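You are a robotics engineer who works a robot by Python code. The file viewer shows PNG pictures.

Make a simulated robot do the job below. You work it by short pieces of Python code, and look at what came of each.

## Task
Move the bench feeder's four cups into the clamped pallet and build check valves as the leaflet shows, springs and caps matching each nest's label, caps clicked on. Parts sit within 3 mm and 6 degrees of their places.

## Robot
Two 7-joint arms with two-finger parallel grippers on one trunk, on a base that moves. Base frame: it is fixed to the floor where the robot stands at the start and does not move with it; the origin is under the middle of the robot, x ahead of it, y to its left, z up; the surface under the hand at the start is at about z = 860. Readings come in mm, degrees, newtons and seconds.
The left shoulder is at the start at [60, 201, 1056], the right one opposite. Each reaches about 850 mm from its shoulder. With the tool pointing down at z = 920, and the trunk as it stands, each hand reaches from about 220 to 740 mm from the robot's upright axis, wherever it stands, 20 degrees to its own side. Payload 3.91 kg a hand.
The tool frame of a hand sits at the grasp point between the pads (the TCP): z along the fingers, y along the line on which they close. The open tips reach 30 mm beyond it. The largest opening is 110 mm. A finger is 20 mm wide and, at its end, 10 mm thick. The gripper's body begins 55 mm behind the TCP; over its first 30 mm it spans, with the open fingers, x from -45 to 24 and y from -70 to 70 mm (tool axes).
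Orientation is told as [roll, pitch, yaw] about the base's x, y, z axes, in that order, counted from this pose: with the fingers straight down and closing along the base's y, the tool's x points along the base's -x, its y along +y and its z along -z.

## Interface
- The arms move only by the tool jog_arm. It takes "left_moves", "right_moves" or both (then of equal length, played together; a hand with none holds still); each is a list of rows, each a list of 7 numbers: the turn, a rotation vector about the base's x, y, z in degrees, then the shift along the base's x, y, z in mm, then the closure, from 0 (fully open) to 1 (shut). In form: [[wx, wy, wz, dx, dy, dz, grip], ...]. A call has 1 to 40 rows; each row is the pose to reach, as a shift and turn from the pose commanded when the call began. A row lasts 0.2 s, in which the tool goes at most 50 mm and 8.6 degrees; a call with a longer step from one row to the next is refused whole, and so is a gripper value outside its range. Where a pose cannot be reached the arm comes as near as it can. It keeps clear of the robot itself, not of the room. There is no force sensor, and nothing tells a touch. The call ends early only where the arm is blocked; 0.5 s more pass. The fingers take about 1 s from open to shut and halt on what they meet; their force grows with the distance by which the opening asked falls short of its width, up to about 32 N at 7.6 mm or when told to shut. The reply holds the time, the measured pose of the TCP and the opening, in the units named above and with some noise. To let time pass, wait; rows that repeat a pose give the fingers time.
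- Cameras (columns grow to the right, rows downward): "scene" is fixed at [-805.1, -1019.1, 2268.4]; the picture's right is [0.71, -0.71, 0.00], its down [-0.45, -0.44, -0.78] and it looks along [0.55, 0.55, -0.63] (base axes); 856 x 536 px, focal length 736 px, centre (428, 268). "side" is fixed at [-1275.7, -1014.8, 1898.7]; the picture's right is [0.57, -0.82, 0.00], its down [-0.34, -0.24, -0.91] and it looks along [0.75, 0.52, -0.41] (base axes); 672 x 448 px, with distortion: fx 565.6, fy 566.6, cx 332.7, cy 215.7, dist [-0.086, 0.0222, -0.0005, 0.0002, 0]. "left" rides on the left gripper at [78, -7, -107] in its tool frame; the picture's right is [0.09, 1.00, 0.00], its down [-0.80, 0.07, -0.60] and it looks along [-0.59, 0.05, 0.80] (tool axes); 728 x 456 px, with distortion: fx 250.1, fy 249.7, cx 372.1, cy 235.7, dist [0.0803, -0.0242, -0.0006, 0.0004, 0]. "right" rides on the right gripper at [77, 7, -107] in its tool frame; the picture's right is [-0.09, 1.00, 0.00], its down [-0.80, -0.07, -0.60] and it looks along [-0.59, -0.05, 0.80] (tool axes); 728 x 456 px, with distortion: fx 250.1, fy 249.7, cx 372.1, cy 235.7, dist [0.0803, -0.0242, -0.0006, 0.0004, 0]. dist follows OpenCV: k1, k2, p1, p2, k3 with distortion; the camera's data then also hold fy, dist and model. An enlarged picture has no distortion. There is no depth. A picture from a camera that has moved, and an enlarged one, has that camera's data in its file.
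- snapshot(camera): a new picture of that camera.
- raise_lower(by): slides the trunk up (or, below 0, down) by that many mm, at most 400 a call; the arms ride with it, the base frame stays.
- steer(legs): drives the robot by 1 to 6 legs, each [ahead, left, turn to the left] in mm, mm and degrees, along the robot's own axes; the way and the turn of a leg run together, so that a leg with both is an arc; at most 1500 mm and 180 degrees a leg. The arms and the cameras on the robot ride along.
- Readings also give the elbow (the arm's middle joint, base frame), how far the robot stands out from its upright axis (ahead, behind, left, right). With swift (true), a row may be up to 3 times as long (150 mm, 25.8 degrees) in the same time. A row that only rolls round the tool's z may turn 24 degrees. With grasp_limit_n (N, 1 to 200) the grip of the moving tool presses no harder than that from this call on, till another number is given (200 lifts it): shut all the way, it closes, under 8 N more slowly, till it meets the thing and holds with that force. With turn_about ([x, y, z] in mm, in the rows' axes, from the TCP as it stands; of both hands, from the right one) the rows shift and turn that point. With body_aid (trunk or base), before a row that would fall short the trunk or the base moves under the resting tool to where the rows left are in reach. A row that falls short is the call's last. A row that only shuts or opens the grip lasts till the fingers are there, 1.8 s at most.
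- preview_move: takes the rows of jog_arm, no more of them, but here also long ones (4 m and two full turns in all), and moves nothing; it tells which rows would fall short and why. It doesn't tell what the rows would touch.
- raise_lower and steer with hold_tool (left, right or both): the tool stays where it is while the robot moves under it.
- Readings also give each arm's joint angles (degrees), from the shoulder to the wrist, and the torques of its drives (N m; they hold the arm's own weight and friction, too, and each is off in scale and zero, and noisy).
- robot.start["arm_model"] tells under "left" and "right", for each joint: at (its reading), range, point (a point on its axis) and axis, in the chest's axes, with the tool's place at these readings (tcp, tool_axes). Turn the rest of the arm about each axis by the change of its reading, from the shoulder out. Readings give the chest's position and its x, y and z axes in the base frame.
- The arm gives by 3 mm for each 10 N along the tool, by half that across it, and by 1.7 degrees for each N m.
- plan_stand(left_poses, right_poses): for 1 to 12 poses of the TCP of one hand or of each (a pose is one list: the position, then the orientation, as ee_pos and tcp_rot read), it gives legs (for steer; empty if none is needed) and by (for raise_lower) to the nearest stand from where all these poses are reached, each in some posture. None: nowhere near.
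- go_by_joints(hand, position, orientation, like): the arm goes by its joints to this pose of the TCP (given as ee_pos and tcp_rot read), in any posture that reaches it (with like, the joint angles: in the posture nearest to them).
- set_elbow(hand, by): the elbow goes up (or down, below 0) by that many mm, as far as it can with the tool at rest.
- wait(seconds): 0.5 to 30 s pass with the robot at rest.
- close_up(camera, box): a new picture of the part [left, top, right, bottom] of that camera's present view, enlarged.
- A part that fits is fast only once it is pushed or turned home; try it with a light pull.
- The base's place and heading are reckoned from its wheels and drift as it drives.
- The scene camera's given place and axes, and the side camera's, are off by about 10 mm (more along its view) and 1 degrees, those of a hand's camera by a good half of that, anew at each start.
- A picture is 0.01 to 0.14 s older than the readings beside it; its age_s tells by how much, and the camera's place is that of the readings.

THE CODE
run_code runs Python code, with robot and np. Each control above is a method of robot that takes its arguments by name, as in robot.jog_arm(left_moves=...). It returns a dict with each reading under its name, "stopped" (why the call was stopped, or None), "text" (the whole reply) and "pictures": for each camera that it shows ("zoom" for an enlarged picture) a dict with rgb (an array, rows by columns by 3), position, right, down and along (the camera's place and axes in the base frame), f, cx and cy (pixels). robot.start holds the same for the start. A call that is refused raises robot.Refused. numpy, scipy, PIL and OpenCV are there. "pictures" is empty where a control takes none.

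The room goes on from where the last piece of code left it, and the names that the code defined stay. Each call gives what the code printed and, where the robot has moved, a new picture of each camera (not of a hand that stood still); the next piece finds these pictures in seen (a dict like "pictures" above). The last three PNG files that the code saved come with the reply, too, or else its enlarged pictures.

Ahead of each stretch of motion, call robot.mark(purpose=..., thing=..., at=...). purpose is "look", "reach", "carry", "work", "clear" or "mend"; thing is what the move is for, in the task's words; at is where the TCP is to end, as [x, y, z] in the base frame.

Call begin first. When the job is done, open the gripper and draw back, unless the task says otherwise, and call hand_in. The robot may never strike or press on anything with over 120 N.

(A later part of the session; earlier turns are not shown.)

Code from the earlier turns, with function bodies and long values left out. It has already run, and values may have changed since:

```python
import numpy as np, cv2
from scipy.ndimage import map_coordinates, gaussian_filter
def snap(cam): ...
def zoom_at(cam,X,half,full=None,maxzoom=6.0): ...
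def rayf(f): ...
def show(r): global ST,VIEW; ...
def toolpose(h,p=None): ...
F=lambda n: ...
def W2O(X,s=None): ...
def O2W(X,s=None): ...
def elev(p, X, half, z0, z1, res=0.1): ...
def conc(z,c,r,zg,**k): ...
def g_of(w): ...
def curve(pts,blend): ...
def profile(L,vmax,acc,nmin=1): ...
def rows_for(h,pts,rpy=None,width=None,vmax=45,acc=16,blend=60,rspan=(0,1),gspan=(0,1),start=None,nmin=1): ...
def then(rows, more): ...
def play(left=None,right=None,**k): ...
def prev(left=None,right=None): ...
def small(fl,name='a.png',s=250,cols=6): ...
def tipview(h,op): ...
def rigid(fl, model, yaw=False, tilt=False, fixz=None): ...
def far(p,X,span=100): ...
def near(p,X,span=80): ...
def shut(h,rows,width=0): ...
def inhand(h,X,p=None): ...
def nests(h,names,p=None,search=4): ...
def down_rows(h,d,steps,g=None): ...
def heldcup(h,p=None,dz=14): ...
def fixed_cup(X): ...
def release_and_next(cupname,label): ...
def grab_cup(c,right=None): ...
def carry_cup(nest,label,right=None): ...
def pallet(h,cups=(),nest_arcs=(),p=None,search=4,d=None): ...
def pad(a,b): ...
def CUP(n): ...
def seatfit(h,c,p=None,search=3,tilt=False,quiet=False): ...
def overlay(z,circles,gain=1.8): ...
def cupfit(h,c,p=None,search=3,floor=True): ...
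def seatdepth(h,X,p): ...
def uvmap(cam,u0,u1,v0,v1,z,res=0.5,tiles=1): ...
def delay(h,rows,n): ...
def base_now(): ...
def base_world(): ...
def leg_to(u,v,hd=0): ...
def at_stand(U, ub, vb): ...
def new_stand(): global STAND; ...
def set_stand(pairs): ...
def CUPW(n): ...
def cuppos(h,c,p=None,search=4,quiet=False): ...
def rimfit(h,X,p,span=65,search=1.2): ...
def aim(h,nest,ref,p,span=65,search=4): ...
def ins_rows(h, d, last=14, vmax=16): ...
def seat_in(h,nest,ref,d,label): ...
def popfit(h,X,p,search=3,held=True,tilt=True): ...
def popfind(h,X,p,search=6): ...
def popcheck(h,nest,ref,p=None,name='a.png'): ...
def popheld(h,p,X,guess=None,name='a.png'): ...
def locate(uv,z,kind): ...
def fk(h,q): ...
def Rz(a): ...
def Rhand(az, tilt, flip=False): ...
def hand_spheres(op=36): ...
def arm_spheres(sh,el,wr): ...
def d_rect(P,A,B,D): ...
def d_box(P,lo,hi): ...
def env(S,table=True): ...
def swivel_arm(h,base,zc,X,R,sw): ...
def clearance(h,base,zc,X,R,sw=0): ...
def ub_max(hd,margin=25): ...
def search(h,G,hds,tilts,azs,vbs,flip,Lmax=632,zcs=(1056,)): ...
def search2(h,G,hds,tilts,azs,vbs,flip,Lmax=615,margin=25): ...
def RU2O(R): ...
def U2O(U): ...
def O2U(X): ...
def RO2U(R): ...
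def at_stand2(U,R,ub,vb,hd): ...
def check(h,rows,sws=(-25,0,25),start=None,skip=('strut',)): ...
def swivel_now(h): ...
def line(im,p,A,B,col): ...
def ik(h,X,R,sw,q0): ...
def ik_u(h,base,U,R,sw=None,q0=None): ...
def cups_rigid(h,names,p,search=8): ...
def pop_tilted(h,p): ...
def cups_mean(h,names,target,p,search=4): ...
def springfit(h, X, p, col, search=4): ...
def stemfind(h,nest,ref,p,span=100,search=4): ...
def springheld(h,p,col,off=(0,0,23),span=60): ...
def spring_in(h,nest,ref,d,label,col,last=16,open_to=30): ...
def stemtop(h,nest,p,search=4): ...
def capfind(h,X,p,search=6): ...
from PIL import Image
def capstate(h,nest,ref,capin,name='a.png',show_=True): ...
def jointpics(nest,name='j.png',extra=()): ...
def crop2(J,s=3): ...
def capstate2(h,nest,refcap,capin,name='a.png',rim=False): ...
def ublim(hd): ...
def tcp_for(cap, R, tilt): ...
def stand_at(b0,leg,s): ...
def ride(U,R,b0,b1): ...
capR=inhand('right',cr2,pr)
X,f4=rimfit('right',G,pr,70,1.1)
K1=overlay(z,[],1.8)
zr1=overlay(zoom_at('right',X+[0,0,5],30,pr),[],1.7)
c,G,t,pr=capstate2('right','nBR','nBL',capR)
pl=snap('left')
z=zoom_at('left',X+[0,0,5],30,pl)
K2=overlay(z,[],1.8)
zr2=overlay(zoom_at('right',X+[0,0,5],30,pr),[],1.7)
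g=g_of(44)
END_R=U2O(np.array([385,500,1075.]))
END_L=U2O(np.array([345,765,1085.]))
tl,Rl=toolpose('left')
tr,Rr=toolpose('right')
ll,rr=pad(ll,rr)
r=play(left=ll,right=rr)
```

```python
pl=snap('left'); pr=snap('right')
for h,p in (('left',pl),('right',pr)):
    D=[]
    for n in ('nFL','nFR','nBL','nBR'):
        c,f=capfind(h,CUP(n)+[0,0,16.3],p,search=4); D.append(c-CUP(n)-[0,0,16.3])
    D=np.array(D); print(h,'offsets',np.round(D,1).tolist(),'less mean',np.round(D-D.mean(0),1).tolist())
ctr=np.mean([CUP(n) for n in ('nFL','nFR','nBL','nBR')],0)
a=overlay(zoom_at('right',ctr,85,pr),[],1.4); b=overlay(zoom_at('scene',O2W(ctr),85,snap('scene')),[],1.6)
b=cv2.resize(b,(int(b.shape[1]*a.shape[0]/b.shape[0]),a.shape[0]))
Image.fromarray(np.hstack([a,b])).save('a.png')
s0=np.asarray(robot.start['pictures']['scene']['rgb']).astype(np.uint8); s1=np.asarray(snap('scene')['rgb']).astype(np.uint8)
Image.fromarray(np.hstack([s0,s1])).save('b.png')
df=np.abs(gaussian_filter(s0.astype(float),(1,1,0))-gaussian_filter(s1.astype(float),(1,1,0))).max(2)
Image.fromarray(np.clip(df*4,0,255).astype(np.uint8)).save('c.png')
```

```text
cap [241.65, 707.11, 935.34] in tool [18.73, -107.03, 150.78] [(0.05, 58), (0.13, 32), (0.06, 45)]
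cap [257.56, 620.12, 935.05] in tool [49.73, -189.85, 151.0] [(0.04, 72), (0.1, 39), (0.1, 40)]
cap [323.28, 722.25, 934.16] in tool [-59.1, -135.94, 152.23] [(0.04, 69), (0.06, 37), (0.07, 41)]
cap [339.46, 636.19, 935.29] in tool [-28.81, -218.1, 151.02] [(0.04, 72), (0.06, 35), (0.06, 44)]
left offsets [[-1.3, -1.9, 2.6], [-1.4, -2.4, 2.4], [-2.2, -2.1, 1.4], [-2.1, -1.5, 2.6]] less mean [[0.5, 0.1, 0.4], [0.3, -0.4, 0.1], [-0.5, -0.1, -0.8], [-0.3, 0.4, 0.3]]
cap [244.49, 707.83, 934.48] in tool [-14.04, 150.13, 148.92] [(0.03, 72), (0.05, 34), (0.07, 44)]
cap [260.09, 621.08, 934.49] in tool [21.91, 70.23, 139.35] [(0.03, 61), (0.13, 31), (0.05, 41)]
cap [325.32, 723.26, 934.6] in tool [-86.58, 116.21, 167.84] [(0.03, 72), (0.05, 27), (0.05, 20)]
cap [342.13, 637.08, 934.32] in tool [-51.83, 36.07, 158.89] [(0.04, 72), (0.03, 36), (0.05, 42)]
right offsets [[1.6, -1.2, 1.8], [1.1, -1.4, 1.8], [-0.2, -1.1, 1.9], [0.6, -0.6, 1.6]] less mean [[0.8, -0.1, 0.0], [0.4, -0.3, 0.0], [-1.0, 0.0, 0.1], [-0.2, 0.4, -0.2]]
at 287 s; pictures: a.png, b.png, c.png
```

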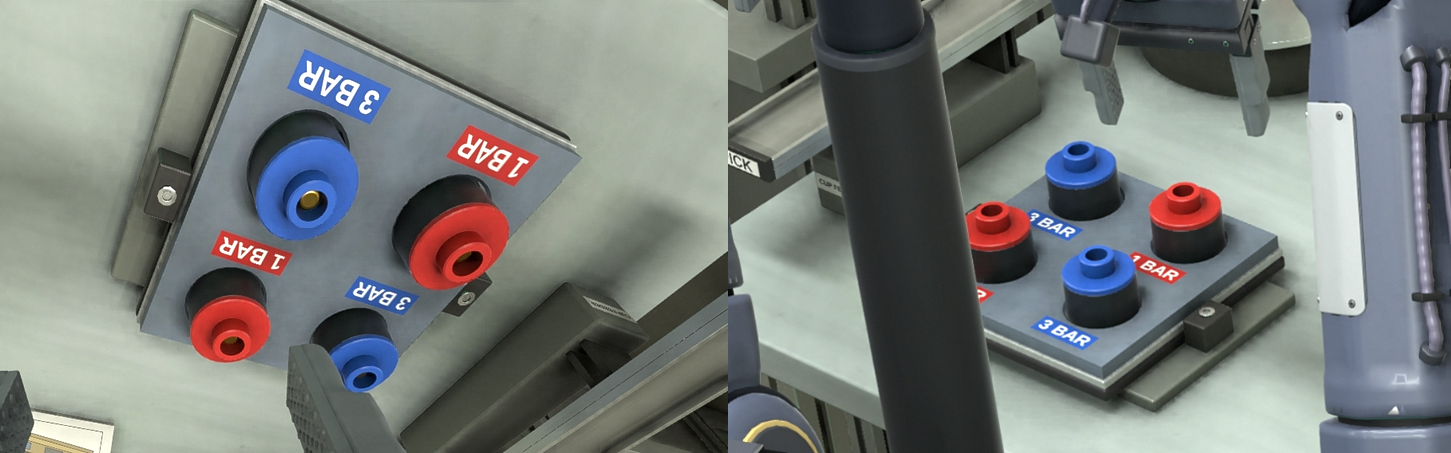

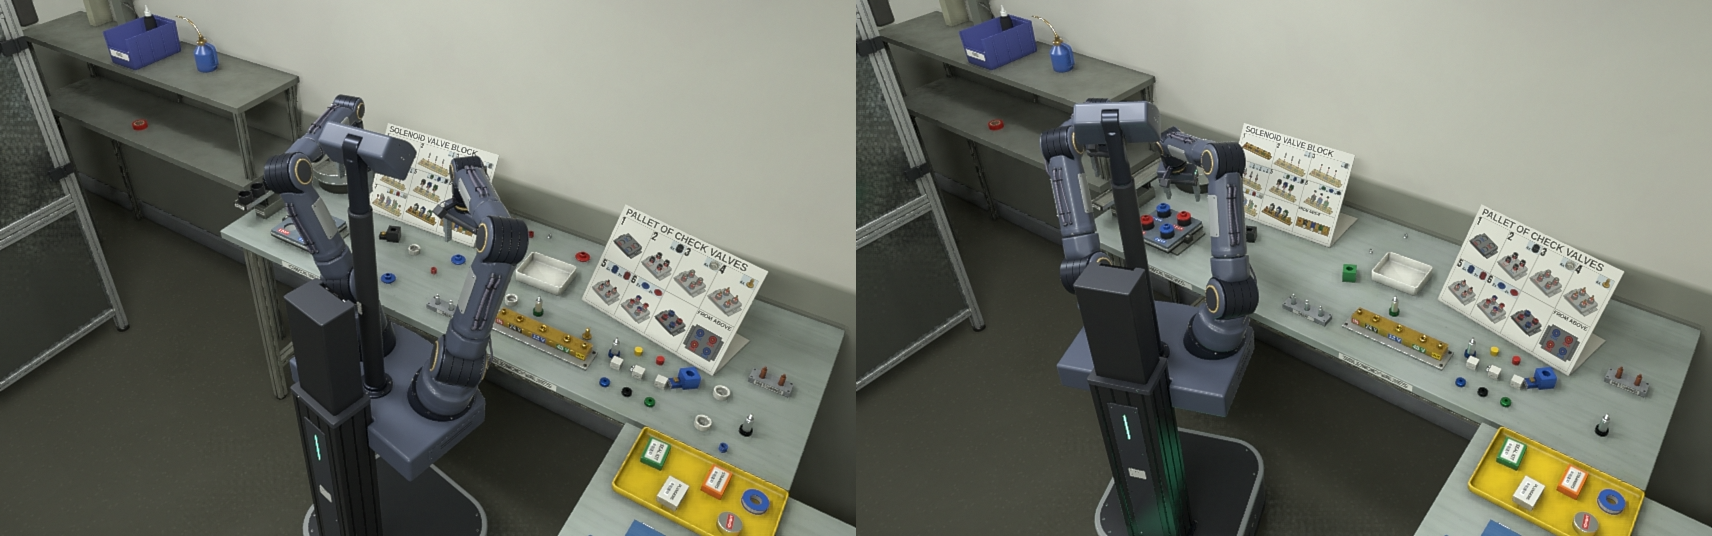

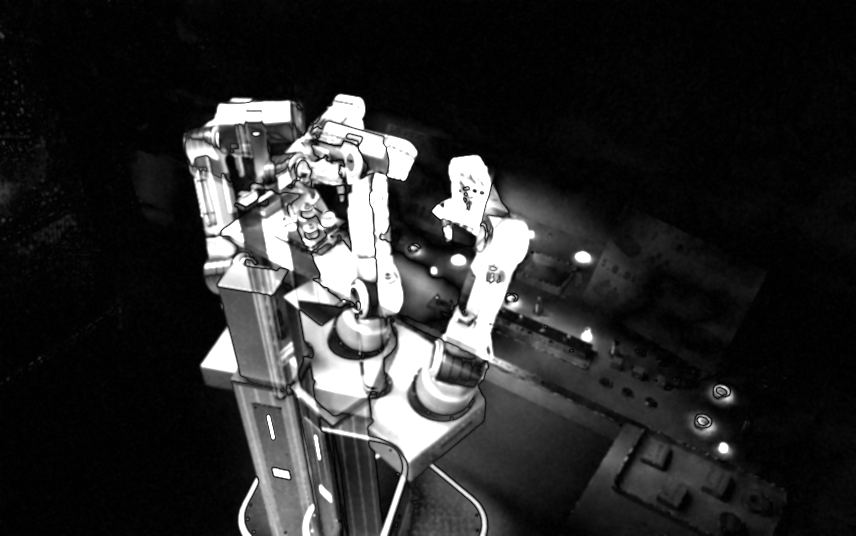

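Request:
hand_in()

```text
Handed in.
```

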